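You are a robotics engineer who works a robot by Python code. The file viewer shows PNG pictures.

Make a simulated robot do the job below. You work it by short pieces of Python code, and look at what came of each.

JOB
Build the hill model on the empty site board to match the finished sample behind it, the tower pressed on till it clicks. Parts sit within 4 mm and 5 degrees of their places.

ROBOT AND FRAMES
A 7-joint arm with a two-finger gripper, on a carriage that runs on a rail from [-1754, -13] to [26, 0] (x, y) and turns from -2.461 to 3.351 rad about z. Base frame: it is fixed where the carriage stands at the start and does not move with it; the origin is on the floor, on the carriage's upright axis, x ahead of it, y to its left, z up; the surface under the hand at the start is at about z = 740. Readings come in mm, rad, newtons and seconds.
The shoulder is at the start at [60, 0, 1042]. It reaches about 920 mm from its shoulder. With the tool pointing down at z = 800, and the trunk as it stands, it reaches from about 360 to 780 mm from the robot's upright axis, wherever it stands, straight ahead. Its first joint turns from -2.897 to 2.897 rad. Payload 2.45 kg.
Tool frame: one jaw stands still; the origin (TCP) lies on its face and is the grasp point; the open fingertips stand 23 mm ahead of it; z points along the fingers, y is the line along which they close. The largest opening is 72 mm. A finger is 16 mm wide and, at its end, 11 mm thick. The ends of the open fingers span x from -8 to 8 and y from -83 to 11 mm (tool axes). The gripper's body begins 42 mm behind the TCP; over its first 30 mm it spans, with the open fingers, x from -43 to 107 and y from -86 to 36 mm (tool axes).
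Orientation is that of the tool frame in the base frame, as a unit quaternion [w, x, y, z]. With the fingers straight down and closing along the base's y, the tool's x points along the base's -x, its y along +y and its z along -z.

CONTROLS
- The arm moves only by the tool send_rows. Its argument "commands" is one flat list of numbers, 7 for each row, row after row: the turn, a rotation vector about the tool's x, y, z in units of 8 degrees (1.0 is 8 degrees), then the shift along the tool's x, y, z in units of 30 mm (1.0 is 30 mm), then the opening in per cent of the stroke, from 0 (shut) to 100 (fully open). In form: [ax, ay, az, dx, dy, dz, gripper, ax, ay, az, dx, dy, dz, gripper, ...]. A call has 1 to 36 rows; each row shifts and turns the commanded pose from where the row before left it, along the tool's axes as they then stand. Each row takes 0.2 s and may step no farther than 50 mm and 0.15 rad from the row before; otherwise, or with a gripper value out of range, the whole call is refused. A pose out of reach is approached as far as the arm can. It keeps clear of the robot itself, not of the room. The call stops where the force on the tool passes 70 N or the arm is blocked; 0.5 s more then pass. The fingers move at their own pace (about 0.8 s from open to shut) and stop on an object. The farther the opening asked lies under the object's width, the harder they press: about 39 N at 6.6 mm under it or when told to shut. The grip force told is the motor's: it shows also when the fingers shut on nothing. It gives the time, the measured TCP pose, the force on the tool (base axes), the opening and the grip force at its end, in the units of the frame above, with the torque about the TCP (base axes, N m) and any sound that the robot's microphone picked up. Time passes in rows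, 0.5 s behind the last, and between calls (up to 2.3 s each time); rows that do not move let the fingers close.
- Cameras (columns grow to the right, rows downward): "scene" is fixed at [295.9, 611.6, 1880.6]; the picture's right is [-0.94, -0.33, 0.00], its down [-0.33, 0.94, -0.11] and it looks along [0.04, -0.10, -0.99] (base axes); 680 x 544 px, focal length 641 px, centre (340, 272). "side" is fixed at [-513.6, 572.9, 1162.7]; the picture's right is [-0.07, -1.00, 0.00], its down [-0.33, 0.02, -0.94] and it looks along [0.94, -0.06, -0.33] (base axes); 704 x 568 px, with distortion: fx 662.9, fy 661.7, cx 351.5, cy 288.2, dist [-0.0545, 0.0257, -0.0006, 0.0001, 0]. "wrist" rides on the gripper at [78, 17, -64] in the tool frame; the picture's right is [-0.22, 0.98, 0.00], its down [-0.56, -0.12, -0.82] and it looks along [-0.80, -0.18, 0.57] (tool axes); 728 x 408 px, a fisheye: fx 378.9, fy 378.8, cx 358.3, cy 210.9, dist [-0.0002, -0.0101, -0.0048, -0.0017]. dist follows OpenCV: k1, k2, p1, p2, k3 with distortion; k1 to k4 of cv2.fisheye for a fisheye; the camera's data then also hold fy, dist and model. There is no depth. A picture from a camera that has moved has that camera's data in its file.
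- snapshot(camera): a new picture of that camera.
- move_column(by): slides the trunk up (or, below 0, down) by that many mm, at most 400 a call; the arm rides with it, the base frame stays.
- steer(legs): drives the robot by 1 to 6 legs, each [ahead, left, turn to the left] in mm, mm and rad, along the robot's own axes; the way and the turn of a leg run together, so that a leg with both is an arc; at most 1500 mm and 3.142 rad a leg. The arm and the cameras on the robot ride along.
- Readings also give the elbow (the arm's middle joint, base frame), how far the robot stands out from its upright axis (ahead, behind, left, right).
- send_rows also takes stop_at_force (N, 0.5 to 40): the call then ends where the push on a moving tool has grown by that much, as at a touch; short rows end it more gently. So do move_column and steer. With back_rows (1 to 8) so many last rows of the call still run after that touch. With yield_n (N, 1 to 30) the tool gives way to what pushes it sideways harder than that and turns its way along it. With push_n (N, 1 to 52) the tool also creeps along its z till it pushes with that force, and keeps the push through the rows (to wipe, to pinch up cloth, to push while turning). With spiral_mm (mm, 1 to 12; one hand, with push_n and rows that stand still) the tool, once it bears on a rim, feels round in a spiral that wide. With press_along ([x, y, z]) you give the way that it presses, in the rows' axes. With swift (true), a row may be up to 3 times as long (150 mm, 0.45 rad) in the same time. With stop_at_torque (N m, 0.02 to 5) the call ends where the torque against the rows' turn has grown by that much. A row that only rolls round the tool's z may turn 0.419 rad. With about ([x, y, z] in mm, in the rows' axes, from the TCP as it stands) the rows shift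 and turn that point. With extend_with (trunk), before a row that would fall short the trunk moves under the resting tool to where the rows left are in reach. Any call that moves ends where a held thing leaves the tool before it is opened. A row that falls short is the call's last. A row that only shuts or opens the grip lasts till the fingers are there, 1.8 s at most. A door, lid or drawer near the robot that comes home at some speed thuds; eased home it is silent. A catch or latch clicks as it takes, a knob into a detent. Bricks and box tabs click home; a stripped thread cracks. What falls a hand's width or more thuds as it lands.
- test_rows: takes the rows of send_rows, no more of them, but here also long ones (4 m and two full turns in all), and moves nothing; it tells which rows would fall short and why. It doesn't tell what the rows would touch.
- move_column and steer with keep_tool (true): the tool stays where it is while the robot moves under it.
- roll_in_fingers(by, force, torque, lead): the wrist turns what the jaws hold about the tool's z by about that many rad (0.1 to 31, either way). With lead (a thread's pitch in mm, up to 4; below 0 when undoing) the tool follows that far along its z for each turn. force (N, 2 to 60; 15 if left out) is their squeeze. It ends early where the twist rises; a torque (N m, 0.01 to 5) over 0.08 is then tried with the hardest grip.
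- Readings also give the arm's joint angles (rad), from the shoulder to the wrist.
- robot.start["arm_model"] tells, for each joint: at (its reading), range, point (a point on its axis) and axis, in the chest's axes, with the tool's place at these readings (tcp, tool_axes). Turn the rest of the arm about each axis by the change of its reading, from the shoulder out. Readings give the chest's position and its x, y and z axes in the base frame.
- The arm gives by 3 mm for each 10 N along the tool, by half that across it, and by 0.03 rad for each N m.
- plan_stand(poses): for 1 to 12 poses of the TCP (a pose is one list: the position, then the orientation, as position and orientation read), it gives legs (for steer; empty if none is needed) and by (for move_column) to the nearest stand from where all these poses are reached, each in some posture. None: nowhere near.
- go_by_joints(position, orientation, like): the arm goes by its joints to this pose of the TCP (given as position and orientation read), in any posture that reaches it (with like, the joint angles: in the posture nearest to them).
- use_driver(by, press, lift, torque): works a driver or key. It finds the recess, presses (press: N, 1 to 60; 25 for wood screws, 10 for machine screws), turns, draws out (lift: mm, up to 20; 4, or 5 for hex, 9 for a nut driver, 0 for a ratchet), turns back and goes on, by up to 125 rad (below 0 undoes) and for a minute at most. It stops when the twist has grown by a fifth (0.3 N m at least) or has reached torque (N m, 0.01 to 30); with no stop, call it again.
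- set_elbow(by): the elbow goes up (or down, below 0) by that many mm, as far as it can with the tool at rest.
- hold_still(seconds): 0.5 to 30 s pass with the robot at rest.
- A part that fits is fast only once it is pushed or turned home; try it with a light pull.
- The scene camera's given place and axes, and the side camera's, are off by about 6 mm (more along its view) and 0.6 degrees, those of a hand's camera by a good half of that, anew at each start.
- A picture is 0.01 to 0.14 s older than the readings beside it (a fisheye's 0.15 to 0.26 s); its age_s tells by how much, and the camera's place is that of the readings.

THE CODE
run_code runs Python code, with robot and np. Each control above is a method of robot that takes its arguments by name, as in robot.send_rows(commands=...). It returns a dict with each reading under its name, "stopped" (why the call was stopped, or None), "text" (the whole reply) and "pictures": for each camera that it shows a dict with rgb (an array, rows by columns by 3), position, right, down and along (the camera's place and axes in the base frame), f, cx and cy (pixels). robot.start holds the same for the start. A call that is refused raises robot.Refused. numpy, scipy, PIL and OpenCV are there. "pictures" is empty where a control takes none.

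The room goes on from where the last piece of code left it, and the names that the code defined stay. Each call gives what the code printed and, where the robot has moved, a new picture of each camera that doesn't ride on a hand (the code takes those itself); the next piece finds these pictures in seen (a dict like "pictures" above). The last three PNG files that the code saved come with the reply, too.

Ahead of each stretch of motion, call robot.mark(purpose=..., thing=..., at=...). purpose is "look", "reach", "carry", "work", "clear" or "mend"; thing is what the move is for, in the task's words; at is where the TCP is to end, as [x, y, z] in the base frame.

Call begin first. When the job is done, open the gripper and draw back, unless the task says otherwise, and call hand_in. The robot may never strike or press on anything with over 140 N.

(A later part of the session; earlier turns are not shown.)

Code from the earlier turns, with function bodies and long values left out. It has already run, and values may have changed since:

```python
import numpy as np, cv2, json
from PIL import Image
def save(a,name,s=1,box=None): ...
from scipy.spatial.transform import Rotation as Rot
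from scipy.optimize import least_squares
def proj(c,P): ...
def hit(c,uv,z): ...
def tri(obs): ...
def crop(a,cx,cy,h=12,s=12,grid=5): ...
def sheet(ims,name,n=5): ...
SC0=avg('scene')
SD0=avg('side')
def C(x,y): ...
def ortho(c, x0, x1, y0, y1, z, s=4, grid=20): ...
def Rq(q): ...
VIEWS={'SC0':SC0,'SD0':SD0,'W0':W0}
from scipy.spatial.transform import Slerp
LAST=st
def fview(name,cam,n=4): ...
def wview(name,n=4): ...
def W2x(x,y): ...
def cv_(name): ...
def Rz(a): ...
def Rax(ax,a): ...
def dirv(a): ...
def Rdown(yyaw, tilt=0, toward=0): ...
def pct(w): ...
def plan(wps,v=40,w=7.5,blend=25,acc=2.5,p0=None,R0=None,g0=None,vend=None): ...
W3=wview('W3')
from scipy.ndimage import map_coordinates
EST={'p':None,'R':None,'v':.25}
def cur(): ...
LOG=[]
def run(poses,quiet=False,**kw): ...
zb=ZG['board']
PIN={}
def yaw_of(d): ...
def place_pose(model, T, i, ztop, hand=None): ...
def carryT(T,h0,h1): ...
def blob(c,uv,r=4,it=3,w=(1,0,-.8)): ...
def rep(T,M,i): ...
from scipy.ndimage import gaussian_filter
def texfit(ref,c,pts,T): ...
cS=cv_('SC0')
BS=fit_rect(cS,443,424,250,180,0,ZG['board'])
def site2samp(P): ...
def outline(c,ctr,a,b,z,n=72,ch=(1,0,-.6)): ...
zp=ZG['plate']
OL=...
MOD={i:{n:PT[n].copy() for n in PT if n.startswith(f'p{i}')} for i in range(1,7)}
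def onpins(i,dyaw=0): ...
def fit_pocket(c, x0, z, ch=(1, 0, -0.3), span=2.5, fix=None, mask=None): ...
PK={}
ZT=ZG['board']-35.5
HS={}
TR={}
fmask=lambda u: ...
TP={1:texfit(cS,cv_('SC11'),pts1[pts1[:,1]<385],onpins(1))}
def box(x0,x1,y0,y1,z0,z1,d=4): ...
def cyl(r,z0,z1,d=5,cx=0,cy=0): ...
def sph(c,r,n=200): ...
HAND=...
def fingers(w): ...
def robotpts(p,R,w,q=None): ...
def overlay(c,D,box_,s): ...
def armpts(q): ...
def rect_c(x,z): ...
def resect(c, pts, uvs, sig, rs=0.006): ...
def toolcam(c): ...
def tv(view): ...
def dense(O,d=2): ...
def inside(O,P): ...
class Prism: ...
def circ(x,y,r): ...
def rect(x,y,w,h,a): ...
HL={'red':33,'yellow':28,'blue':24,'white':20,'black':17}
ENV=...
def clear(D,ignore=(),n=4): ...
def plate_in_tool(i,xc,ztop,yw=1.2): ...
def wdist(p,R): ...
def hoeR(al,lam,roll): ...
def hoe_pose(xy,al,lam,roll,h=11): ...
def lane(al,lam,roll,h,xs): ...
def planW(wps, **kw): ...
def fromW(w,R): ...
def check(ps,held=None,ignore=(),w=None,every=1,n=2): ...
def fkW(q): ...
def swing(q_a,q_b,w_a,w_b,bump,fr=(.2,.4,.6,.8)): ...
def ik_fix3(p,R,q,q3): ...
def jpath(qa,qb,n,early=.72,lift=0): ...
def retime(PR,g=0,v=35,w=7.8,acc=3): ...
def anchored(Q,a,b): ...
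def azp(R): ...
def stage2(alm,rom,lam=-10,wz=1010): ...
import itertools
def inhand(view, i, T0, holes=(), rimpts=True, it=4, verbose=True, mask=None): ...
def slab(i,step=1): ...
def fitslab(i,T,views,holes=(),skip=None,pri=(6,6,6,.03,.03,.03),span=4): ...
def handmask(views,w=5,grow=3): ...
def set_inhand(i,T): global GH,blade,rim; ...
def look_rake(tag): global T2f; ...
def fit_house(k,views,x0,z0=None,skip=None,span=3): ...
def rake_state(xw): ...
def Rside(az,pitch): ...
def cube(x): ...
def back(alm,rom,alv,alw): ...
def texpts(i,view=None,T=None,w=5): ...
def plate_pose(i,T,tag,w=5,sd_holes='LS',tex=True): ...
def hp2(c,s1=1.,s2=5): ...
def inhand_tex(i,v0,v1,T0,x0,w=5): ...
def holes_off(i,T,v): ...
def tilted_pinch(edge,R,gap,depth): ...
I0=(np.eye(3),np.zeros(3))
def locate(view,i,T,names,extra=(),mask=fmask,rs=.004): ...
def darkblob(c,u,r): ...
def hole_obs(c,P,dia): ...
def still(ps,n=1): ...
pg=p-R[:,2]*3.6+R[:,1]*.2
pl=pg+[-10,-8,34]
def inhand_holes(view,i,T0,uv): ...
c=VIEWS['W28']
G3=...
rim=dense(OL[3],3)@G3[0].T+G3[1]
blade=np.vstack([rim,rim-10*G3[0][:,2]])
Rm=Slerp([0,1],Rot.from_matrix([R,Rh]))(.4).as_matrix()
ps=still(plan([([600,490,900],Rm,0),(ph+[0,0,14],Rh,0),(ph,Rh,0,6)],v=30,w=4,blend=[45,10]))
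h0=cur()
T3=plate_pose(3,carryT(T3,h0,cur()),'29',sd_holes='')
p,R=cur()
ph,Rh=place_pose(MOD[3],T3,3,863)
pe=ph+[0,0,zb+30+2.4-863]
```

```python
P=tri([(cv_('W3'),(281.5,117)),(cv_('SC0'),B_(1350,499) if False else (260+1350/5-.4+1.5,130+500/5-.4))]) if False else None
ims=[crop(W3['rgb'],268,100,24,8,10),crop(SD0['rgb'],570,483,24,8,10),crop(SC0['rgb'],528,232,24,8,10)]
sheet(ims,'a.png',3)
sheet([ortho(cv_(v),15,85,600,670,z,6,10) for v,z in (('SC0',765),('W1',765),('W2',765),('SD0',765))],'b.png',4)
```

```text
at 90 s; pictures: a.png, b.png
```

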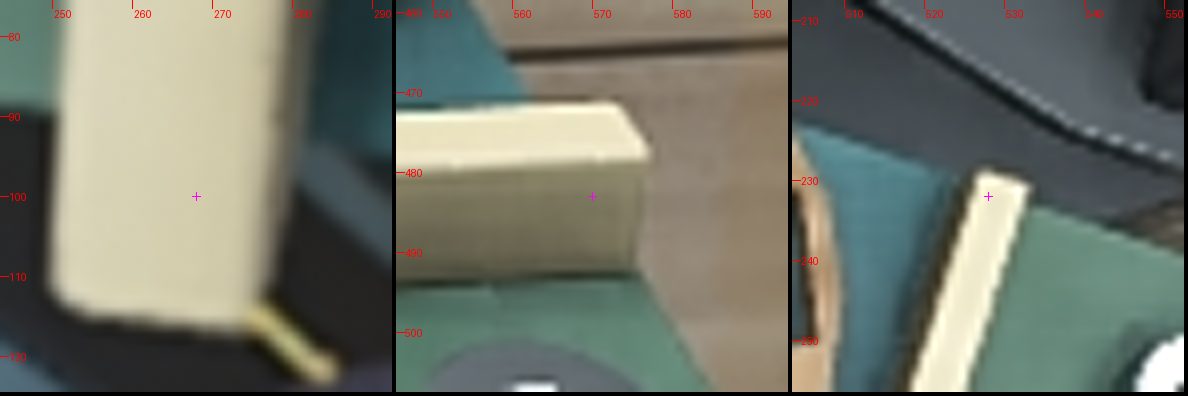

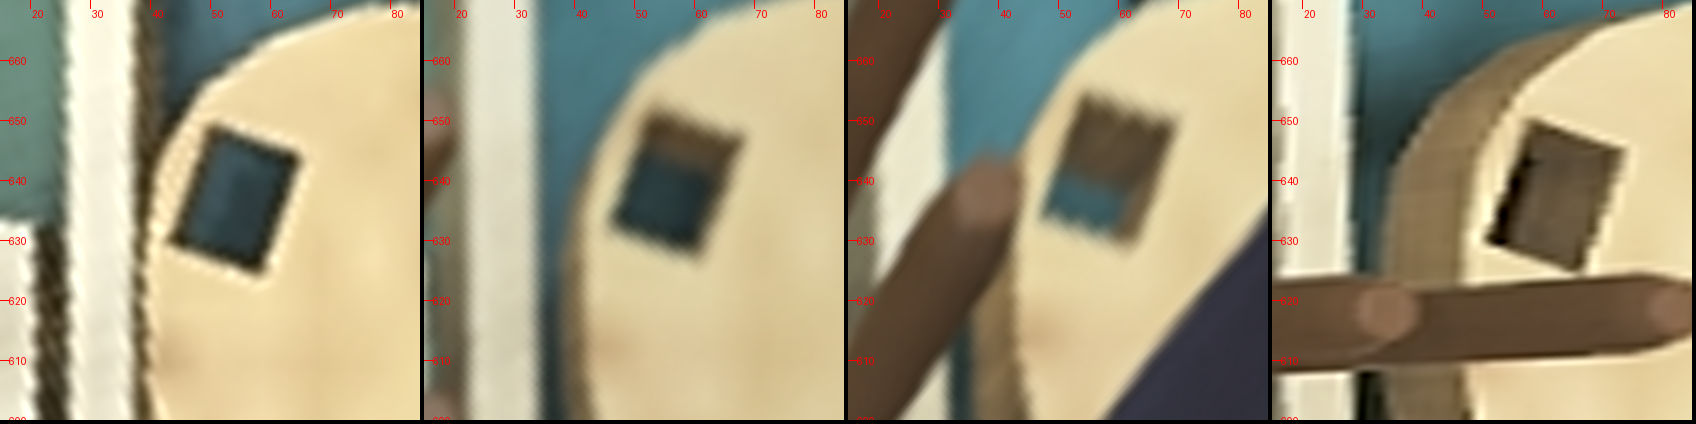

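```python
for a,b,c_ in (((249.5,114),(577,478),(533,230.8)),((275,117.5),(572.5,471.3),(527,228.6))): print('divider',tri([(cv_('W3'),a),(cv_('SD0'),b),(cS,c_)]))
print('dowel tops',tri([(cv_('SD0'),C(522,672)),(cS,(260+1232/5-.4+25,130+1362/5-.4+2))]),tri([(cv_('SD0'),C(522,672)),(cv_('W1'),W2x(930,146))]),tri([(cv_('SD0'),C(661,668)),(cv_('W1'),W2x(865,95))]))
print('poster corner',hit(cv_('W1'),W2x(1004,163),745),tri([(cv_('W1'),W2x(1004,163)),(cS,(478,452))]),tri([(cv_('W1'),W2x(1240,625)),(cv_('SD0'),(0,320))]))
```

```text
divider [ 27.27 312.58 758.85]
divider [ 38.8  312.58 758.91]
dowel tops [-34.81 605.48 843.01] [ -3.82 611.6  822.21] [ -2.63 570.21 821.28]
poster corner [[ -3.01 707.12 745.  ]] [ -3.34 708.62 743.92] [-17.58 822.19 989.51]
at 90 s; pictures: none, as the robot has not moved
```

```python
ENV['divider']=Prism(rect(31.5,615,12,605,.4),ZT,759); ENV['dowels']=Prism(rect(-44,570,95,100,0),ZT,823); ENV['poster']=Prism(rect(-150,800,295,180,0),ZT,800); ENV['poster2']=Prism(rect(-150,820,295,170,0),ZT,900)
ENV['h3']=Prism(OL[3]@TP[3][0].T+TP[3][1],zb,zb+30)
def release_rows(w=15,side=.8,up=28):
    p,R=cur(); ya=R[:,1]*[1,1,0]; u=-R[:,2]
    return [(p,R,pct(w-2)),(p+ya*side,R,pct(w)),(p+ya*side+u*4,R,pct(w)),(p+ya*side+u*14,R,pct(w)),(p+ya*side+u*up,R,pct(w))]
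PK[4]=np.array([55.2,636.5,16.4,21.3,-18.9]); n4=dirv(PK[4][4]); R4=Rdown(PK[4][4]); edge4=np.array([*PK[4][:2],zp])-n4*8.2
hov=tilted_pinch(edge4,R4,1.9,-14); print(clear(robotpts(tilted_pinch(edge4,R4,1.9,9),R4,15),('p4',),4))
robot.mark(purpose='clear',thing='third plate of the hill',at=[float(x) for x in cur()[0]+[0,0,28]])
r=run(release_rows(),quiet=True)
ps=still(plan([([350,430,872],Rdown(30),pct(15)),(hov+[10,-8,55],R4,pct(15)),(hov,R4,pct(15),14)],v=42,blend=[30,35])); check(ps,every=4)
robot.mark(purpose='reach',thing='fourth plate of the hill',at=[float(x) for x in hov])
r=run(ps); wview('W31'); fview('SD31','side'); fview('SC31','scene'); save(VIEWS['W31']['rgb'],'a.png',1.5)
TP[3]=texfit(cS,cv_('SC31'),texpts(3),onpins(3)); rep(TP[3],MOD[3],3)
dx,c2,x4=locate('W31',4,I0,['L','S','t'])
```

```text
[(1.8, 'mov', 'divider'), (8.4, 'fix', 'divider'), (9.5, 'body', 'dowels'), (15.2, 'fix', 'b4')]
0 [387. 406. 853.] d 508 [-0.17  0.49 -0.3   1.84 -0.07  0.98  1.33  0.  ] [(24.4, 'fix', 'h3'), (27.6, 'mov', 'h3')]
4 [264. 490. 869.] d 516 [-0.54  0.48 -0.38  1.81 -0.06  1.04  1.96  0.  ] []
8 [127. 583. 864.] d 566 [-0.87  0.62 -0.46  1.61 -0.01  1.16  2.58  0.  ] []
12 [ 56. 633. 841.] d 604 [-0.99  0.76 -0.49  1.43  0.04  1.23  2.86  0.  ] [(25.1, 'mov', 'dowels')]
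16 [ 48. 639. 807.] d 602 [-0.99  0.81 -0.47  1.44  0.09  1.16  2.88  0.  ] [(13.8, 'fix', 'p4'), (16.4, 'mov', 'p4')]
t 95.0 p [ 49.7 640.7 804.9] z_ax [-0.0, -0.003, -1.0] y_yaw -18.80 F [-0.2, 0.2, 0.0] T [0.03, 0.03, 0.0] w 14.7 g 0.1 stop None
   q [-1.045, 0.848, -0.59, 1.435, 0.183, 1.197, 2.794] chest z 883.0 {}
   rows 17 err [ 1.5   1.8  -1.94] [-0.16  0.03  0.1 ]
  tex [ 0.47 -0.17  0.18] corr 0.96
[0.   0.   0.03] [array([  0.44,   0.  , 805.57]), array([  0.39,  -0.15, 805.52])]
  hand off by [-0.93 -3.84 -1.  ] [ 0.32  0.03 -0.05] res [0.9, -0.1, -0.2, 0.9, -0.6, -13.6]
  pocket seen [ 56.9  636.08  15.94  21.3  -18.9 ] map [ 55.2 636.5  16.4  21.3 -18.9]
at 95 s; pictures: scene, side, a.png
```

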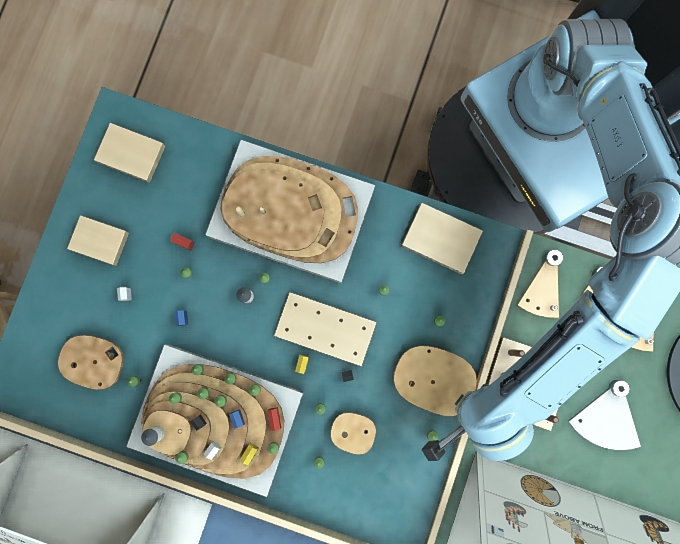

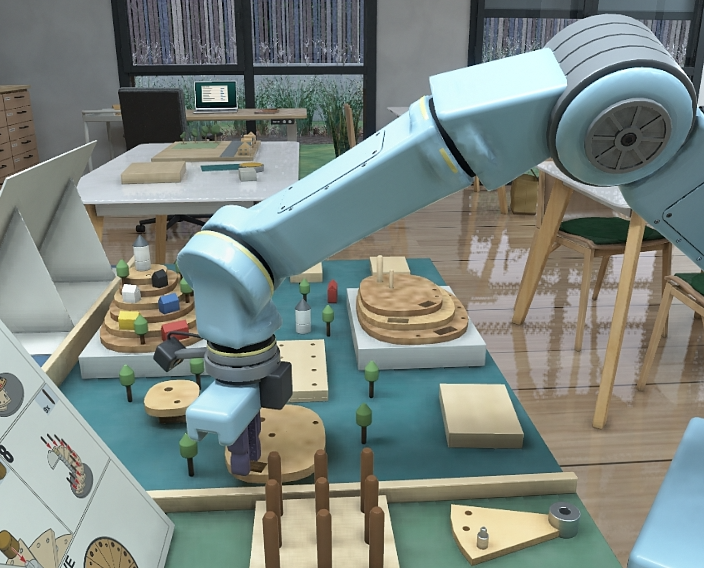

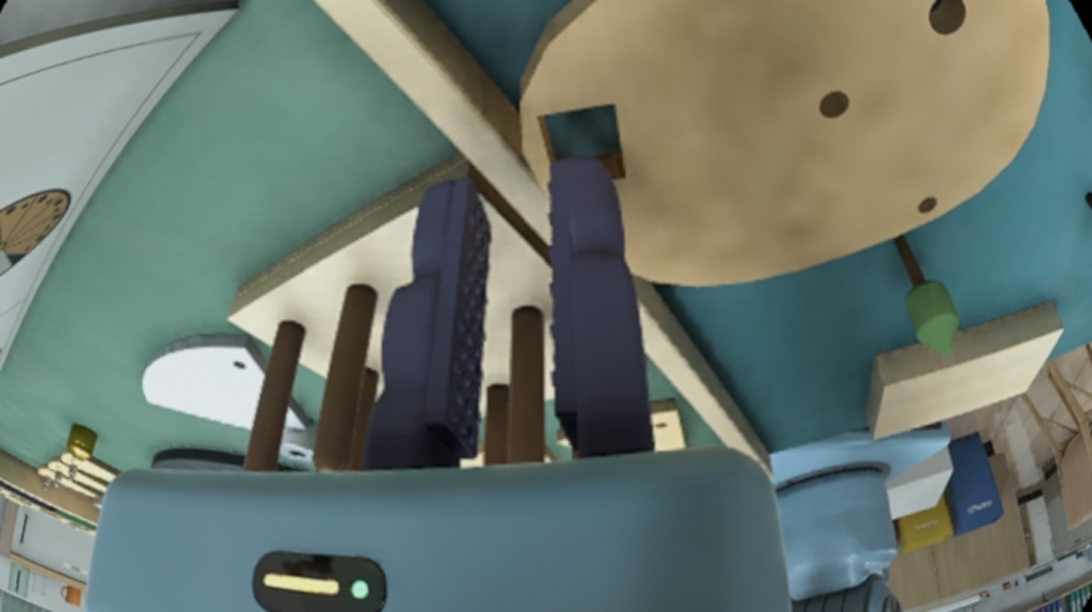

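```python
def hole_obs(c,P,dia,R=np.eye(3),search=12):
    th=np.arange(24)*np.pi/12; ring=lambda k:proj(c,P+(np.stack([np.cos(th),np.sin(th),0*th],1)*dia/2*k)@R.T); u0=proj(c,P)[0]; E=ring(1)-u0
    g=gaussian_filter(c['rgb'].astype(float)@np.array([.7,.3,0]),.6); S=lambda U:map_coordinates(g,[U[...,1],U[...,0]],order=1,mode='nearest')
    O=np.stack(np.meshgrid(np.arange(-search,search+.1,.7),np.arange(-search,search+.1,.7)),-1).reshape(-1,1,2)+u0
    sc_=np.percentile(S(O+E*1.45),25,axis=1)-np.percentile(S(O+E*.55),70,axis=1); u=O[sc_.argmax(),0]; k=np.linspace(.4,1.6,49)
    for _ in range(3):
        d=np.gradient(S(u+E[:,None]*k[None,:,None]),axis=1); w=np.clip(d-.5*d.max(1,keepdims=True),0,None); kk=(w*k).sum(1)/np.maximum(w.sum(1),1e-9)
        N=np.stack([np.roll(E,-1,0)[:,1]-np.roll(E,1,0)[:,1],-(np.roll(E,-1,0)[:,0]-np.roll(E,1,0)[:,0])],1); N/=np.linalg.norm(N,axis=1)[:,None]; en=(E*N).sum(1); ok=(u+E>1).all(1)
        A_=np.c_[N,en]; s=least_squares(lambda x:(A_@x-(kk-1)*en)[ok],np.zeros(3),loss='soft_l1',f_scale=.3); u=u+s.x[:2]
    return u
def locate(view,i,T,names,extra=(),mask=fmask,rs=.004):
    c=cv_(view); x0=np.array([*(T[0]@[*PK[i][:2],zp]+T[1])[:2],PK[i][2],PK[i][3],PK[i][4]+yaw_of(T[0][:,0])]); z=(T[0]@[*PK[i][:2],zp]+T[1])[2]
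    P=[T[0]@MOD[i][f'p{i}'+n]+T[1] for n in names]; U=[hole_obs(c,p_,{'L':10.5,'S':7.5}.get(n,6.3)) for p_,n in zip(P,names)]; S=[.6]*len(P)
    for p_,u in extra: P.append(p_); U.append(u); S.append(.8)
    dx,c2=resect(c,np.array(P),np.array(U),S,rs); x=fit_pocket(c2,x0,z,mask=mask,span=2.5,fix=True)
    dx,c2=resect(c,np.vstack([P,rect_c(x0,z)]),np.vstack([U,proj(c2,rect_c(x,z))]),S+[1.2]*4,rs); x=fit_pocket(c2,x0,z,mask=mask,span=2,fix=True)
    print('  pocket seen',x,'map',x0); return dx,c2,x
dx,c2,x4=locate('W31',4,I0,['L','S','t']); print(cur()[0],LOG[-1][0][0],fkW(np.array(LAST['joint angles']))[0])
```

```text
hand off by [-1.79 -1.95  1.05] [-0.05  0.02 -0.1 ] res [-0.2, -0.1, 0.4, -0.1, -0.3, 0.3]
  hand off by [-1.91 -1.79  1.3 ] [-0.03  0.02 -0.08] res [-0.2, -0.0, 0.6, -0.2, -0.3, 0.2, 0.1, 0.0, 0.0, -0.1, -0.2, 0.0, -0.1, 0.2]
  pocket seen [ 55.24 636.52  16.39  21.3  -19.09] map [ 55.2 636.5  16.4  21.3 -18.9]
[ 49.7 640.7 804.9] [ 48.2  638.9  806.84] [ 50.98 639.48 802.2 ]
at 95 s; pictures: none, as the robot has not moved
```

```python
def upd(r,pred=None,dist=0):
    global LAST; LAST=r; p,R=np.array(r['position'],float),Rq(r['orientation'])
    if pred is None or np.linalg.norm(p-pred[0])>4: EST.update(p=p,R=R,v=.6)
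    else:
        v=EST['v']+.02+(.001*dist)**2; K=v/(v+.6)
        EST.update(p=pred[0]+K*(p-pred[0]),R=Rot.from_rotvec(K*Rot.from_matrix(R@pred[1].T).as_rotvec()).as_matrix()@pred[1],v=(1-K)*v)
    return r
EST['p']=EST['p']+dx[:3]; EST['v']=.1
pg=tilted_pinch(edge4,R4,1.8,8.8); r=run(plan([(pg+[0,0,12],R4,pct(14)),(pg,R4,pct(14),4)],v=6,blend=3),stop_at_force=4)
if not r['stopped']:
    pg2=pg-n4*1.5; r=run([(pg2,R4,pct(9)),(pg2,R4,0),(pg2,R4,0)]); wview('W32')
    robot.mark(purpose='carry',thing='fourth plate of the hill',at=[float(x) for x in pg2+[0,0,50]])
    r=run(still(plan([(pg2+[0,0,10],R4,0,6),(pg2+[4,-3,50],R4,0)],v=14,blend=5))); wview('W33'); del ENV['p4']
    sheet([VIEWS['W32']['rgb'][:260,250:],VIEWS['W33']['rgb'][:260,250:]],'a.png',2)
    def inhand_auto(view,i,T0,names):
        c=tv(view); return inhand_holes(view,i,T0,{n:hole_obs(c,T0[0]@MOD[i][f'p{i}'+n]+T0[1],{'L':10.5,'S':7.5}.get(n,6.3),search=16) for n in names})
    for v in('W32','W33'): G4=inhand_auto(v,4,plate_in_tool(4,0,14.2),['L','S','t'])
```

```text
t 96.7 p [ 47.3 641.  783.2] z_ax [-0.003, -0.002, -1.0] y_yaw -18.80 F [-0.7, 0.5, 1.3] T [-0.02, 0.01, 0.0] w 14.7 g 0.4 stop None
   q [-1.072, 0.892, -0.637, 1.447, 0.265, 1.173, 2.752] chest z 882.8 {}
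   rows 7 err [-0.8   2.07 -0.84] [-0.13  0.19  0.1 ]
t 97.6 p [ 47.4 640.3 782.6] z_ax [0.003, 0.002, -1.0] y_yaw -18.80 F [-1.4, 0.2, 2.5] T [0.02, 0.08, -0.01] w 5.1 g 37.8 stop None
   q [-1.079, 0.89, -0.641, 1.452, 0.265, 1.164, 2.759] chest z 882.8 {'mean force': [-1.39, 0.34, 3.33]}
   rows 3 err [ 0.71  0.88 -1.44] [ 0.13 -0.19  0.1 ]
t 99.3 p [ 51.2 636.6 833.8] z_ax [0.006, 0.002, -1.0] y_yaw -18.81 F [-0.4, -0.2, -0.5] T [0.02, 0.0, 0.0] w 5.1 g 37.4 stop None
   q [-1.091, 0.822, -0.674, 1.426, 0.183, 1.272, 2.749] chest z 882.8 {}
   rows 8 err [ 0.51  0.18 -0.24] [ 0.11 -0.35  0.1 ]
  in hand [-0.38 -0.07 -1.05] [-0.17  0.07 -0.62] res [-0.  0. -0. -0.  0.  0.]
  in hand [-0.42 -0.02 -1.03] [-0.17  0.08 -0.58] res [-0.  0. -0. -0.  0.  0.]
at 99 s; pictures: scene, side, a.png
```

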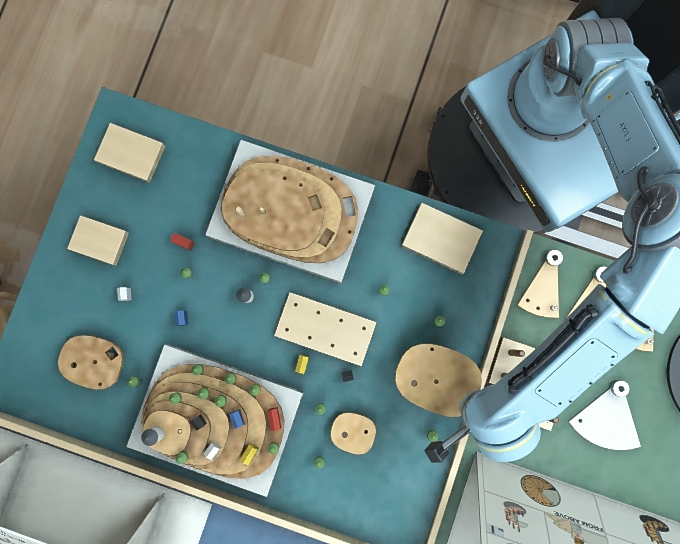

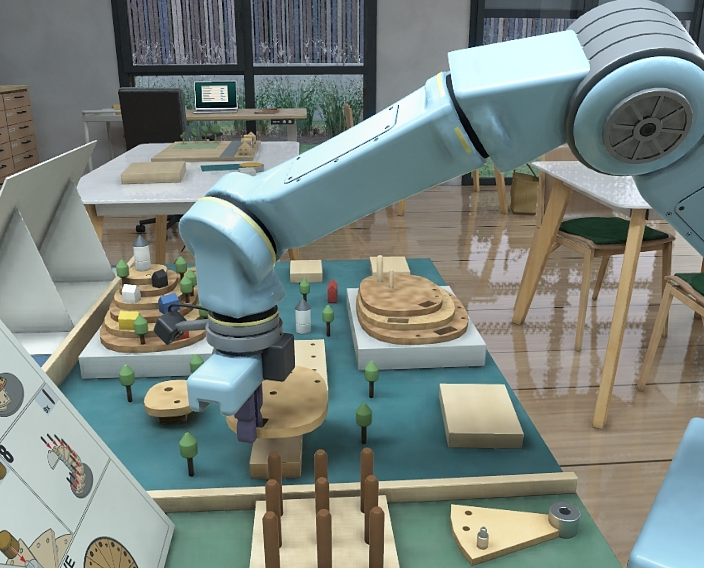

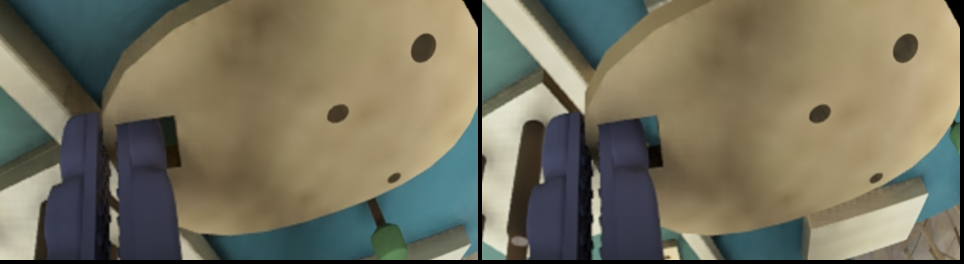

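```python
p,R=cur(); T4=(R@G4[0],R@G4[1]+p); ph,Rh=place_pose(MOD[4],T4,4,868); print(ph,yaw_of(Rh[:,1]))
rim=dense(OL[4],3)@G4[0].T+G4[1]; blade=np.vstack([rim,rim-10*G4[0][:,2]])
ps=still(plan([([150,590,895],R,0),(ph+[0,0,14],Rh,0),(ph,Rh,0,6)],v=36,w=4,blend=[45,10])); check(ps,blade,every=4)
robot.mark(purpose='carry',thing='fourth plate of the hill',at=[float(x) for x in ph])
h0=cur(); r=run(ps); wview('W34'); fview('SD34','side'); fview('SC34','scene')
T4=plate_pose(4,carryT(T4,h0,cur()),'34',sd_holes='',tex=False)
sheet([cv2.resize(VIEWS['SC34']['rgb'][130:290,190:390],None,fx=3,fy=3,interpolation=cv2.INTER_CUBIC),cv2.resize(VIEWS['SD34']['rgb'][200:360,320:520],None,fx=3,fy=3,interpolation=cv2.INTER_CUBIC),VIEWS['W34']['rgb'][:,128:].repeat(1,0).take(np.minimum(np.arange(480),407),0)],'a.png',3)
holes_off(4,T4,'SC34')
```

```text
[413.97 464.42 881.19] -18.220347019393504
0 [ 60. 632. 840.] d 602 [-1.08  0.8  -0.68  1.44  0.18  1.28  2.73  0.  ] [(37.3, 'held', 'tB'), (42.3, 'mov', 'dowels')]
4 [167. 582. 893.] d 579 [-0.94  0.65 -0.71  1.55  0.09  1.31  2.54  0.  ] []
8 [296. 521. 895.] d 564 [-0.7   0.61 -0.71  1.61  0.08  1.28  2.29  0.  ] []
12 [409. 467. 895.] d 580 [-0.43  0.64 -0.69  1.55  0.07  1.31  2.05  0.  ] [(28.6, 'held', 'pinL')]
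16 [414. 464. 881.] d 577 [-0.42  0.66 -0.68  1.56  0.1   1.28  2.04  0.  ] [(22.2, 'held', 'pinL')]
t 102.9 p [412.5 462.8 882.3] z_ax [0.002, 0.001, -1.0] y_yaw -18.39 F [0.2, -0.3, -1.0] T [0.0, 0.05, -0.01] w 5.1 g 37.3 stop None
   q [-0.426, 0.663, -0.696, 1.567, 0.112, 1.272, 2.033] chest z 882.8 {}
   rows 17 err [-1.47 -1.62  1.11] [ 0.09 -0.28 -0.17]
  shift [-0.31 -2.68 -0.41] [ 0.09  0.42 -0.69]
[0.12 0.33 0.51] [array([ -0.62,  -3.77, 867.87]), array([ -0.6 ,  -3.24, 868.06])]
    SC34 L [-0.19  0.13]    SC34 S [ 5.65 -4.61]
  hole L [-0.41 -3.46]
  hole S [ -6.51 -13.31]
at 103 s; pictures: scene, side, a.png
```

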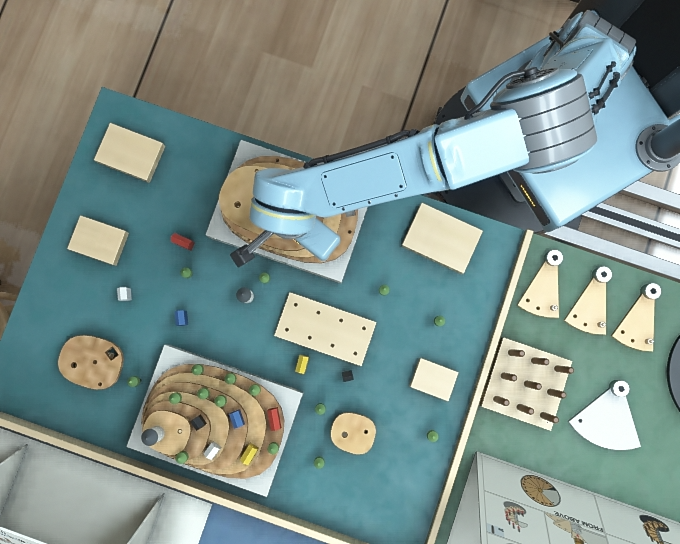

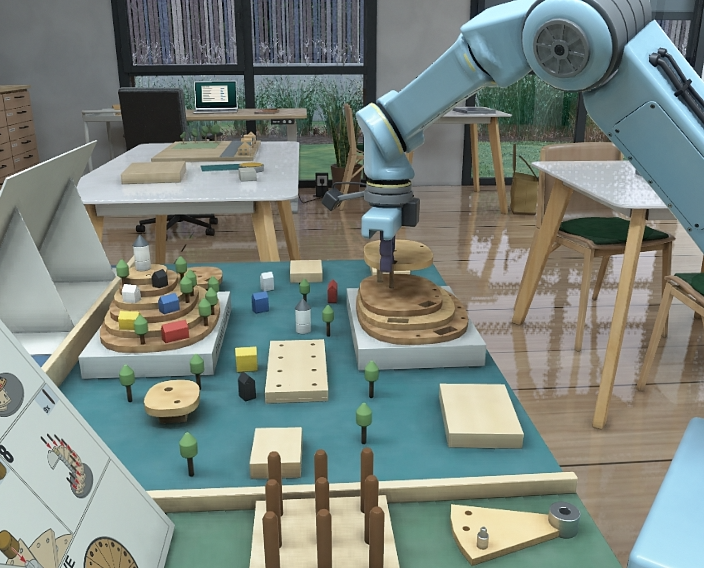

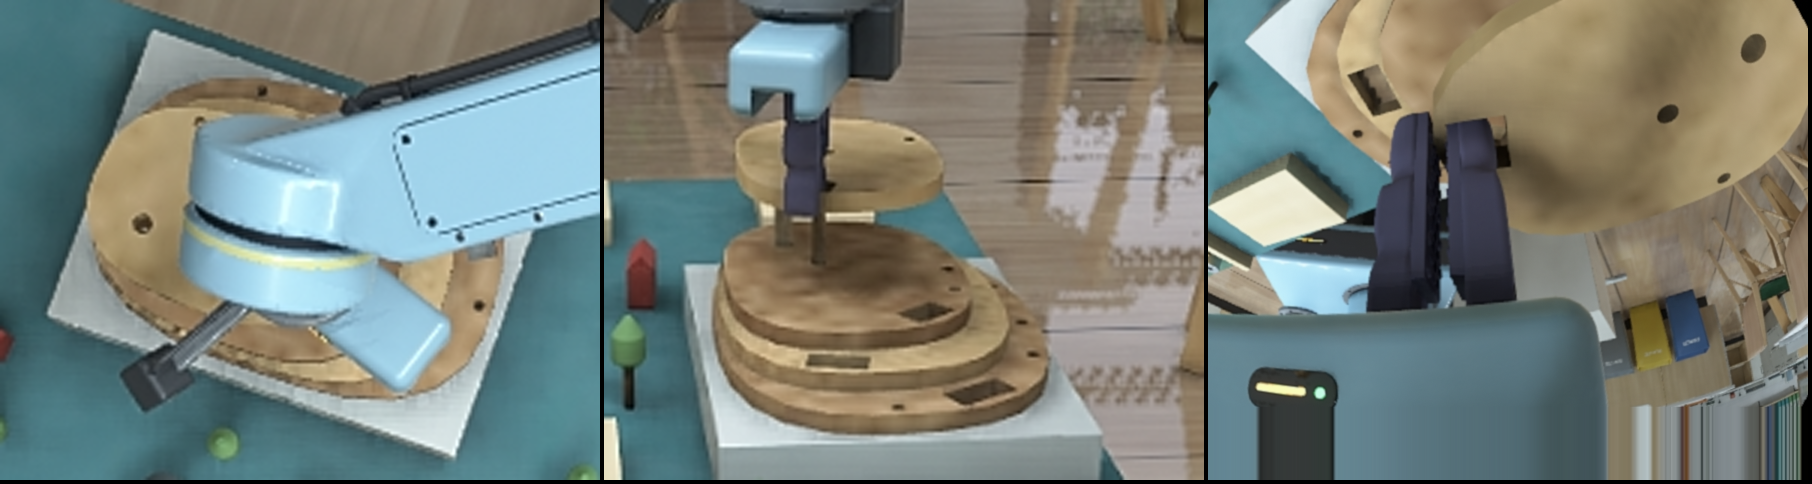

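```python
c=cv_('W34'); bnw=np.array([BS[0],BS[1],zb])-dirv(BS[4])*125+dirv(BS[4]+90)*90
P=np.array([TP[1][0]@MOD[1]['p1t4']+TP[1][1],bnw]); pk2=np.array([*(TP[2][0]@[*PK[2][:2],zp]+TP[2][1])[:2],16.4,29.2,PK[2][4]+yaw_of(TP[2][0][:,0])])
U=np.array([hole_obs(c,P[0],6.3),(165,42)]); dx,c2=resect(c,P,U,[.6,1.2],.004); x=fit_pocket(c2,pk2,zb+20,fix=True,ch=(1,.5,0))
dx,c2=resect(c,np.vstack([P,rect_c(pk2,zb+20)]),np.vstack([U,proj(c2,rect_c(x,zb+20))]),[.6,1.2]+[1]*4,.004)
G4=inhand_auto('W34',4,G4,['L','S','t']); p,R=cur(); Q=Rot.from_rotvec(dx[3:]).as_matrix(); rep((Q@R@G4[0],Q@R@G4[1]+p+dx[:3]),MOD[4],4)
Pt=T4[0]@MOD[4]['p4t']+T4[1]; print('t in side',proj(cv_('SD34'),Pt),blob(VIEWS['SD34'],proj(cv_('SD34'),Pt)[0],3.5),yaw_of(onpins(4)[0][:,0]))
sheet([crop(VIEWS['SD34']['rgb'],246,370,40,5,20),crop(VIEWS['SC34']['rgb'],320,370,40,5,20)],'a.png',2)
```

```text
hand off by [ 1.27 -1.78  2.56] [-0.    0.01  0.04] res [0.2, 0.0, -0.5, 0.0]
  hand off by [ 1.52 -2.33  2.57] [ 0.06  0.02 -0.03] res [-0.5, -0.2, -1.1, -0.1, 0.9, -0.1, 0.4, -0.4, -0.1, 0.5, 0.6, 0.7]
  in hand [ 0.07 -0.02 -0.06] [ 0.05 -0.03  0.09] res [-0.  0. -0. -0.  0. -0.]
[ 0.08 -0.02  1.09] [array([  0.95,  -3.11, 871.  ]), array([  1.13,  -2.91, 871.  ])]
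t in side [[421.32 245.77]] [423.36 242.36] 1.2627815159642213
at 103 s; pictures: a.png
```

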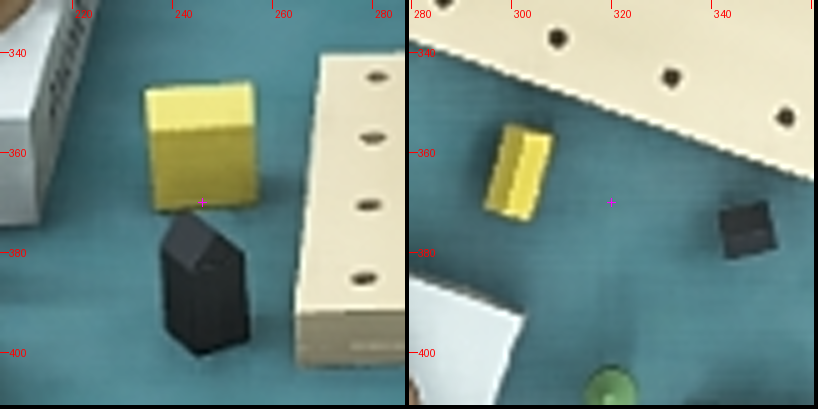

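```python
Lw=T4[0]@MOD[4]['p4L']+T4[1]; Q=Rz(.35)@Rot.from_rotvec([-.001,-.003,0]).as_matrix(); T4=(Q@T4[0],Q@(T4[1]-Lw)+Lw+[.2,.3,.3]); rep(T4,MOD[4],4)
h0=cur(); ph,Rh=place_pose(MOD[4],T4,4,863)
r=run(still(plan([(ph+[0,0,1.5],Rh,0),(ph,Rh,0)],v=3,w=.6,blend=1))); fview('SD35','side'); fview('SC35','scene')
T4=plate_pose(4,carryT(T4,h0,cur()),'35',sd_holes='',tex=False); P=T4[0]@MOD[4]['p4L']+T4[1]; c=cv_('SC35'); e=hit(c,blob(c,proj(c,P)[0],4.6,5),P[2])[0,:2]-PIN['pinL']; print('L off',e)
if np.linalg.norm(e)<1.8:
    p,R=cur(); pa=p-np.append(e,0)*.8; pe=pa+[0,0,zb+40+.3-P[2]]
    robot.mark(purpose='carry',thing='fourth plate of the hill',at=[float(x) for x in pe])
    r=run(plan([(pa-[0,0,1.5],R,0,2),(pa-[0,0,22],R,0,2.8),(pe,R,0,5)],v=5,w=.6,blend=1),stop_at_force=5); print(pe)
    fview('SD36','side'); fview('SC36','scene'); wview('W36')
    sheet([cv2.resize(VIEWS['SC36']['rgb'][130:290,190:390],None,fx=3,fy=3,interpolation=cv2.INTER_CUBIC),cv2.resize(VIEWS['SD36']['rgb'][220:380,320:520],None,fx=3,fy=3,interpolation=cv2.INTER_CUBIC),VIEWS['W36']['rgb'][:,128:].take(np.minimum(np.arange(480),407),0)],'a.png',3)
```

```text
[0.06 0.16 0.86] [array([ -0.42,  -3.47, 868.17]), array([ -0.31,  -3.14, 868.28])]
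t 104.0 p [413.7 466.8 876.1] z_ax [0.002, 0.001, -1.0] y_yaw -17.98 F [-0.1, 1.5, -1.8] T [-0.01, 0.01, -0.01] w 5.1 g 37.0 stop None
   q [-0.424, 0.675, -0.691, 1.566, 0.122, 1.26, 2.03] chest z 882.8 {}
   rows 5 err [-0.04  0.17  0.02] [ 0.12 -0.03 -0.1 ]
  shift [-0.63  0.55 -1.01] [ 0.05  0.13 -0.19]
[0.09 0.12 1.05] [array([ -0.68,   0.39, 861.93]), array([ -0.52,   0.61, 862.  ])]
    SC35 L [-0.13  0.14]    SC35 S [ 5.69 -4.65]
L off [-0.56  0.68]
t 107.3 p [414.6 465.  828.8] z_ax [0.002, 0.004, -1.0] y_yaw -17.82 F [-1.4, -0.1, 1.0] T [0.07, -0.02, 0.04] w 5.1 g 37.6 stop None
   q [-0.408, 0.731, -0.663, 1.62, 0.213, 1.14, 2.025] chest z 882.8 {}
   rows 15 err [ 0.42 -1.14 -1.2 ] [ 0.25 -0.05  0.09]
[414.18 466.14 830.  ]
at 107 s; pictures: scene, side, a.png
```

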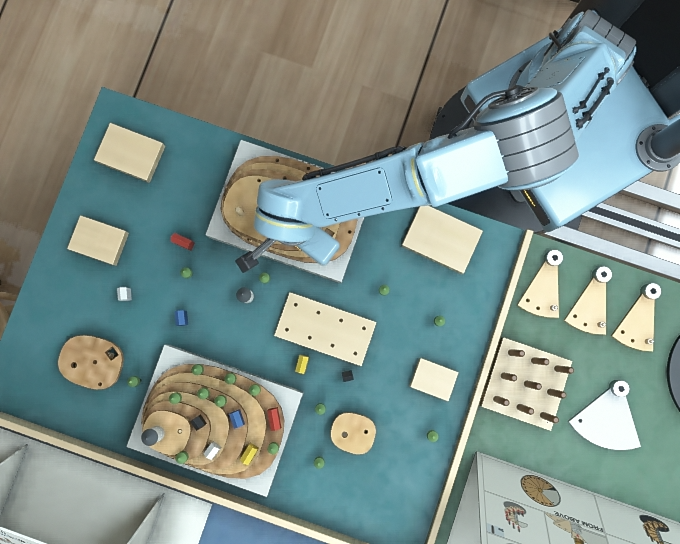

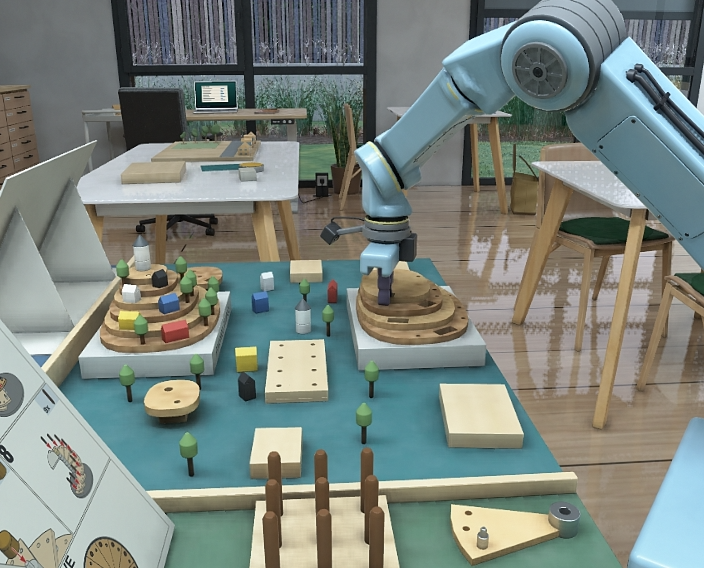

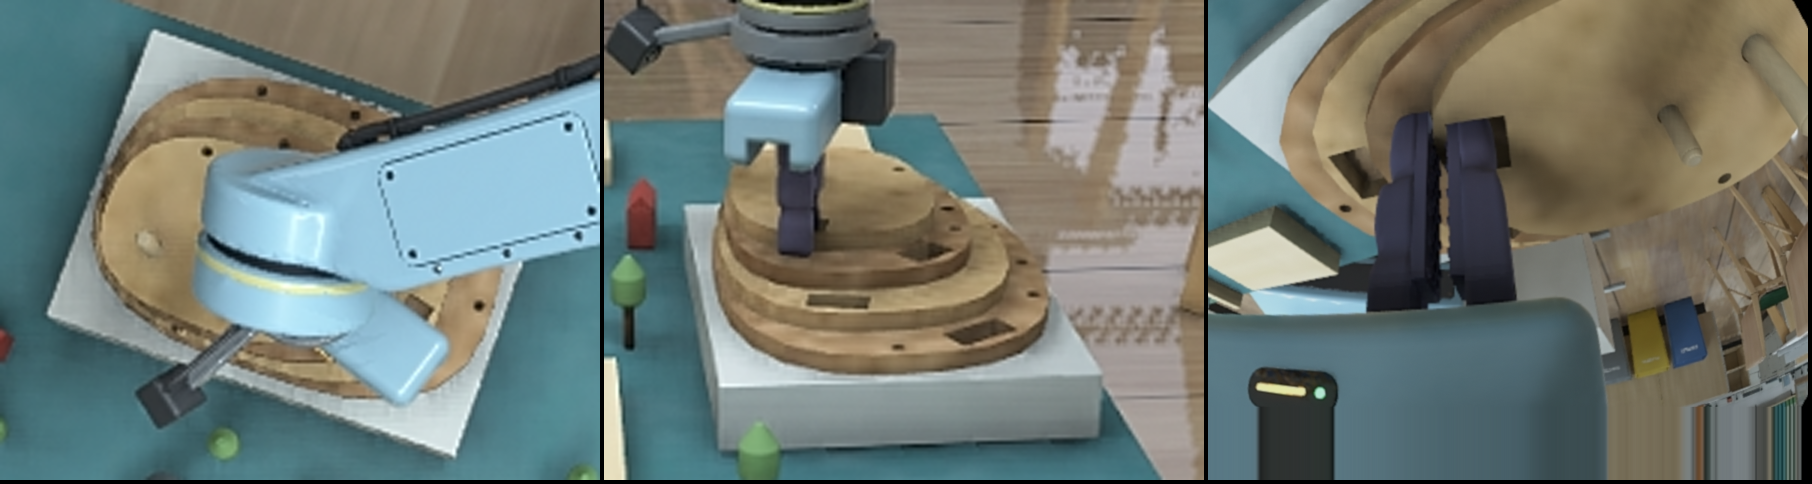

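```python
TP[4]=onpins(4); ENV['h4']=Prism(OL[4]@TP[4][0].T+TP[4][1],zb,zb+40)
class Multi:
    def __init__(s,L): s.L=L
    def dist(s,P): return min(p.dist(P) for p in s.L)
def house_env(k,x,z0): return Multi([Prism(rect(x[0],x[1],HL[k],w,x[2]),z0,z0+h) for w,h in((15,26),(11,29),(7,32),(3,35))])
def tree_env(x,z0): return Multi([Prism(circ(x[0],x[1],r),z0,z0+h) for r,h in((8.8,43),(5,47),(2,52))])
HS['blue'][:3]=fit_house('blue',['SC0','SD0','W0'],(559.5,663.3,115))
for k,x in HS.items(): ENV[k]=house_env(k,x,ZT)
for k,x in TR.items(): ENV['t'+k]=tree_env(x,ZT)
HAND['flange']=np.vstack([cyl(36.5,-96,-80,3),cyl(34,-112,-96,3)]); HAND['dark']=box(-43,-20,-18,18,-83,-47,2)
O5=outline(cv_('W0'),(679,784),54,43,zp)
Image.fromarray(np.hstack([ortho(cS,620,680,735,795,zp,8,10),ortho(cv_('W0'),620,680,735,795,zp,8,10)])).save('a.png')
b5c=hit(cS,proj(cS,[651,762,zp]),760)[0]; print('block corner',b5c)
ENV['b5']=Prism(rect(681,785,60,48,1),ZT,760)
n5=dirv(PK[5][4]); w5=np.array([*PK[5][:2],760])-n5*(8.2+5.5)
def p5pose(az,pt,s,low,roll=0):
    R=Rside(az,pt); R=Rax(R[:,2],roll)@R; return w5+R[:,2]*(s-23)+R[:,1]*(low-1.1),R
q5=np.array([0,1.5,0,.3,0,.4,1.5])
for az,pt,low in itertools.product((57,61,65),(26,28,30),(1,6)):
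    ss=np.arange(-4,12,.25); s=ss[[wdist(*p5pose(az,pt,s_,low))<=731.5 for s_ in ss]].max(initial=-9); p,R=p5pose(az,pt,s,low)
    print(az,pt,low,'s',s,clear(robotpts(p,R,12+low),('p5','tG'),4))
```

```text
blue [559.91 663.85 115.79] r 853.5
block corner [654.21 763.35 760.  ]
57 26 1 s 4.75 [(0.3, 'dark', 'sample'), (3.4, 'flange', 'blue'), (7.7, 'cam', 'white'), (8.1, 'fix', 'table')]
57 26 6 s 6.75 [(-0.8, 'flange', 'blue'), (0.1, 'dark', 'sample'), (2.7, 'fix', 'table'), (7.5, 'cam', 'white')]
57 28 1 s 1.5 [(1.3, 'dark', 'sample'), (7.0, 'flange', 'blue'), (9.6, 'fix', 'table'), (10.6, 'cam', 'white')]
57 28 6 s 4.0 [(0.4, 'dark', 'sample'), (2.2, 'flange', 'blue'), (4.0, 'fix', 'table'), (9.0, 'cam', 'white')]
57 30 1 s -2.25 [(6.0, 'dark', 'sample'), (10.7, 'flange', 'blue'), (11.6, 'fix', 'table'), (13.8, 'fix', 'b5')]
57 30 6 s 0.5 [(2.7, 'dark', 'sample'), (5.9, 'fix', 'table'), (5.9, 'flange', 'blue'), (12.2, 'cam', 'white')]
61 26 1 s 2.25 [(4.7, 'dark', 'sample'), (5.5, 'flange', 'blue'), (9.2, 'fix', 'table'), (10.0, 'cam', 'white')]
61 26 6 s 4.25 [(1.4, 'flange', 'blue'), (3.6, 'dark', 'sample'), (3.8, 'fix', 'table'), (8.6, 'dark', 'blue')]
61 28 1 s -1.25 [(8.3, 'dark', 'sample'), (9.1, 'flange', 'blue'), (10.9, 'fix', 'table'), (11.8, 'cam', 'white')]
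61 28 6 s 1.25 [(4.5, 'flange', 'blue'), (5.3, 'fix', 'table'), (6.1, 'dark', 'sample'), (11.5, 'cam', 'white')]
61 30 1 s -9.0 [(12.8, 'flange', 'blue'), (15.0, 'fix', 'table'), (15.9, 'dark', 'sample'), (16.2, 'cam', 'white')]
61 30 6 s -2.25 [(7.3, 'fix', 'table'), (8.0, 'flange', 'blue'), (9.8, 'dark', 'sample'), (13.4, 'cam', 'white')]
65 26 1 s -1.75 [(8.7, 'flange', 'blue'), (10.9, 'fix', 'table'), (12.6, 'dark', 'blue'), (12.8, 'dark', 'sample')]
65 26 6 s 0.5 [(4.7, 'flange', 'blue'), (5.4, 'fix', 'table'), (8.0, 'dark', 'blue'), (10.8, 'dark', 'sample')]
65 28 1 s -9.0 [(11.7, 'flange', 'blue'), (14.6, 'fix', 'table'), (15.7, 'dark', 'blue'), (17.1, 'body', 'blue')]
65 28 6 s -2.75 [(7.2, 'fix', 'table'), (7.6, 'flange', 'blue'), (11.0, 'dark', 'blue'), (14.2, 'body', 'blue')]
65 30 1 s -9.0 [(15.0, 'fix', 'table'), (15.1, 'flange', 'blue'), (17.9, 'cam', 'white'), (18.7, 'dark', 'blue')]
65 30 6 s -9.0 [(10.7, 'fix', 'table'), (10.7, 'flange', 'blue'), (14.1, 'dark', 'blue'), (15.9, 'body', 'blue')]
at 107 s; pictures: a.png
```

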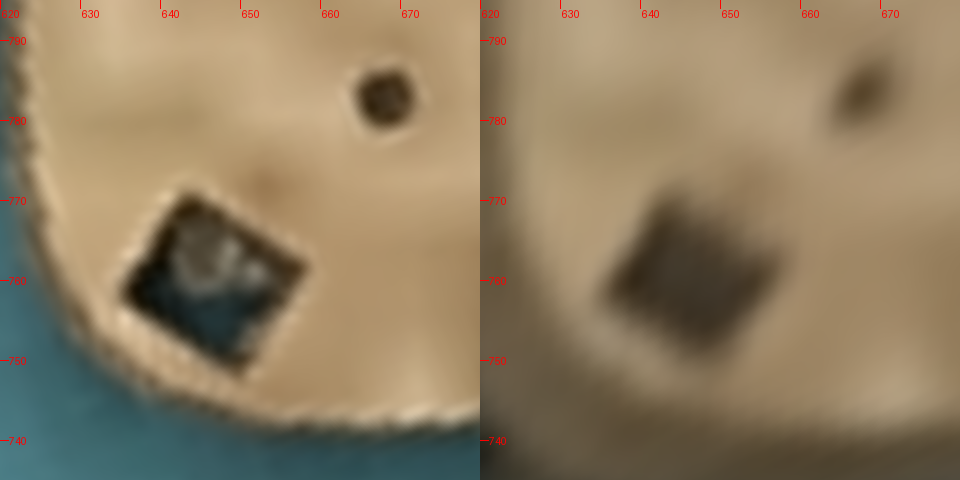

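```python
import inspect,time
print(cur())
print(list(ENV.keys()))
```

```text
A (x, y)
BA (verbose=True)
C (x, y)
Rax (ax, a)
Rdown (yyaw, tilt=0, toward=0)
Rq (q)
Rside (az, pitch)
Rz (a)
W2x (x, y)
Wc (x, y)
_BA (verbose=True, pose_sig=(0.3, 0.001))
addobs (view, items, sig=0.25, showname=None)
anchored (Q, a, b)
armpts (q)
avg (cam, n=8)
axis_fit (cams, xy, zs, rad, w, it=3, sign=1, wts=None, verbose=True)
azp (R)
back (alm, rom, alv, alw)
blob (c, uv, r=4, it=3, w=(1, 0, -0.8))
box (x0, x1, y0, y1, z0, z1, d=4)
cal (c, kind)
camR (c)
carryT (T, h0, h1)
chan (c, w)
check (ps, held=None, ignore=(), w=None, every=1, n=2)
circ (x, y, r)
clear (D, ignore=(), n=4)
corr (c, d)
crop (a, cx, cy, h=12, s=12, grid=5)
cube (x)
cur ()
cv_ (name)
cyl (r, z0, z1, d=5, cx=0, cy=0)
darkblob (c, u, r)
dense (O, d=2)
dirv (a)
edge1 (c, g, P, n, span, sign, tw=1.5)
edge_at (c, g, P, n, span=4, sign=0)
edges_cyl (c, xy, zs, rad, w, span=2.5, sign=1)
fingers (w)
fit_house (k, views, x0, z0=None, skip=None, span=3)
fit_pocket (c, x0, z, ch=(1, 0, -0.3), span=2.5, fix=None, mask=None)
fit_rect (c, cx, cy, w, h, a, z, ch=(1, 0, 0))
fitplate (model, T0, obs, it=2, verbose=True)
fitslab (i, T, views, holes=(), skip=None, pri=(6, 6, 6, 0.03, 0.03, 0.03), span=4)
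fixw (c)
fk (q, pts=False)
fkW (q)
flat (rows)
fmask (u)
fromW (w, R)
fview (name, cam, n=4)
gaussian_filter (input, sigma, order=0, output=None, mode='reflect', cval=0.0, truncate=4.0, *, radius=None, axes=None)
handmask (views, w=5, grow=3)
hit (c, uv, z)
hoeR (al, lam, roll)
hoe_pose (xy, al, lam, roll, h=11)
hole_obs (c, P, dia, R=array([[1., 0., 0.],
       [0., 1., 0.],
       [0., 0., 1.]]), search=12)
holes_off (i, T, v)
house_env (k, x, z0)
house_pts (x, y, a, L, z0, W=15, H=24, Hr=32)
hp (c)
hp2 (c, s1=1.0, s2=5)
ik (p, R, q=None, ch=None, n=60)
ik_fix3 (p, R, q, q3)
ikpath (poses, q=None, ch=None)
inhand (view, i, T0, holes=(), rimpts=True, it=4, verbose=True, mask=None)
inhand_auto (view, i, T0, names)
inhand_holes (view, i, T0, uv)
inhand_tex (i, v0, v1, T0, x0, w=5)
inside (O, P)
jpath (qa, qb, n, early=0.72, lift=0)
lane (al, lam, roll, h, xs)
least_squares (fun, x0, jac='2-point', bounds=(-inf, inf), method='trf', ftol=1e-08, xtol=1e-08, gtol=1e-08, x_scale=None, loss='linear', f_scale=1.0, diff_step=None, tr_solver=None, tr_options=None, jac_sparsity=None, max_nfev=None, verbose=0, args=(), kwargs=None, callback=None, workers=None)
locate (view, i, T, names, extra=(), mask=<function <lambda> at 0x7fea8e166160>, rs=0.004)
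look_rake (tag)
map_coordinates (input, coordinates, output=None, order=3, mode='constant', cval=0.0, prefilter=True)
onpins (i, dyaw=0)
ortho (c, x0, x1, y0, y1, z, s=4, grid=20)
outline (c, ctr, a, b, z, n=72, ch=(1, 0, -0.6))
overlay (c, D, box_, s)
p5pose (az, pt, s, low, roll=0)
pct (w)
place_pose (model, T, i, ztop, hand=None)
plan (wps, v=40, w=7.5, blend=25, acc=2.5, p0=None, R0=None, g0=None, vend=None)
planW (wps, **kw)
plate_fix (M, T, i, scn, sdn, pts=None, sc_names=None, sd_names=None)
plate_in_tool (i, xc, ztop, yw=1.2)
plate_pose (i, T, tag, w=5, sd_holes='LS', tex=True)
proj (c, P)
qwxyz (R)
rake_state (xw)
ray (c, uv)
rect (x, y, w, h, a)
rect_c (x, z)
rep (T, M, i)
resect (c, pts, uvs, sig, rs=0.006)
retime (PR, g=0, v=35, w=7.8, acc=3)
rev_pts (x, y, prof, n=16)
robotpts (p, R, w, q=None)
rowsto (p0, R0, p1, R1, g)
run (poses, quiet=False, **kw)
samp2site (P)
save (a, name, s=1, box=None)
set_inhand (i, T)
sheet (ims, name, n=5)
show (r)
sil_fit (cams, fn, x0, pri, span=2.5, it=5, skip=None)
site2samp (P)
slab (i, step=1)
sph (c, r, n=200)
stage2 (alm, rom, lam=-10, wz=1010)
still (ps, n=1)
swing (q_a, q_b, w_a, w_b, bump, fr=(0.2, 0.4, 0.6, 0.8))
test (poses)
texfit (ref, c, pts, T)
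texpts (i, view=None, T=None, w=5)
tilted_pinch (edge, R, gap, depth)
toolcam (c)
torows (poses, p0=None, R0=None)
tree_env (x, z0)
tri (obs)
tv (view)
upd (r, pred=None, dist=0)
wdist (p, R)
wview (name, n=4)
yaw_of (d)
zgroup (n)
(array([414.28, 465.87, 829.73]), array([[ 0.31,  0.95,  0.  ],
       [ 0.95, -0.31,  0.  ],
       [ 0.  ,  0.  , -1.  ]]))
['table', 'site', 'sample', 'rack', 'divider', 'back', 'pinL', 'pinS', 'tower', 's1', 'sp1t1', 'sp1t2', 'sp1t3', 'sp1t4', 'sh1', 's2', 'b2', 'sh2', 's3', 'b3', 'sp3t1', 'sp3t2', 'sh3', 's4', 'b4', 'sp4t', 'sh4', 's5', 'b5', 'p5', 'sp5t', 'sh5', 's6', 'b6', 'p6', 'stower', 'h1', 'red', 'blue', 'white', 'yellow', 'black', 'tA', 'tB', 'tC', 'tD', 'tE', 'tF', 'tG', 'tH', 'h2', 'dowels', 'poster', 'poster2', 'h3', 'h4']
at 107 s; pictures: none, as the robot has not moved
```

```python
print({k:(v.min(0).round(),v.max(0).round()) for k,v in HAND.items()})
c=fview('SC37','scene'); d=fview('SD37','side')
save(c['rgb'],'a.png',2); save(d['rgb'],'b.png',2)
```

```text
{'body': (array([-21., -83., -76.]), array([ 21.,  25., -42.])), 'dark': (array([-43., -18., -83.]), array([-20.,  18., -47.])), 'flange': (array([ -36.,  -36., -112.]), array([ 36.,  36., -80.])), 'cam': (array([ 36.,   3., -90.]), array([106.,  34., -57.])), 'block': (array([ -43.,  -43., -180.]), array([  43.,   43., -120.])), 'drum': (array([ -58.,  -58., -239.]), array([  58.,   58., -124.]))}
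at 107 s; pictures: a.png, b.png
```

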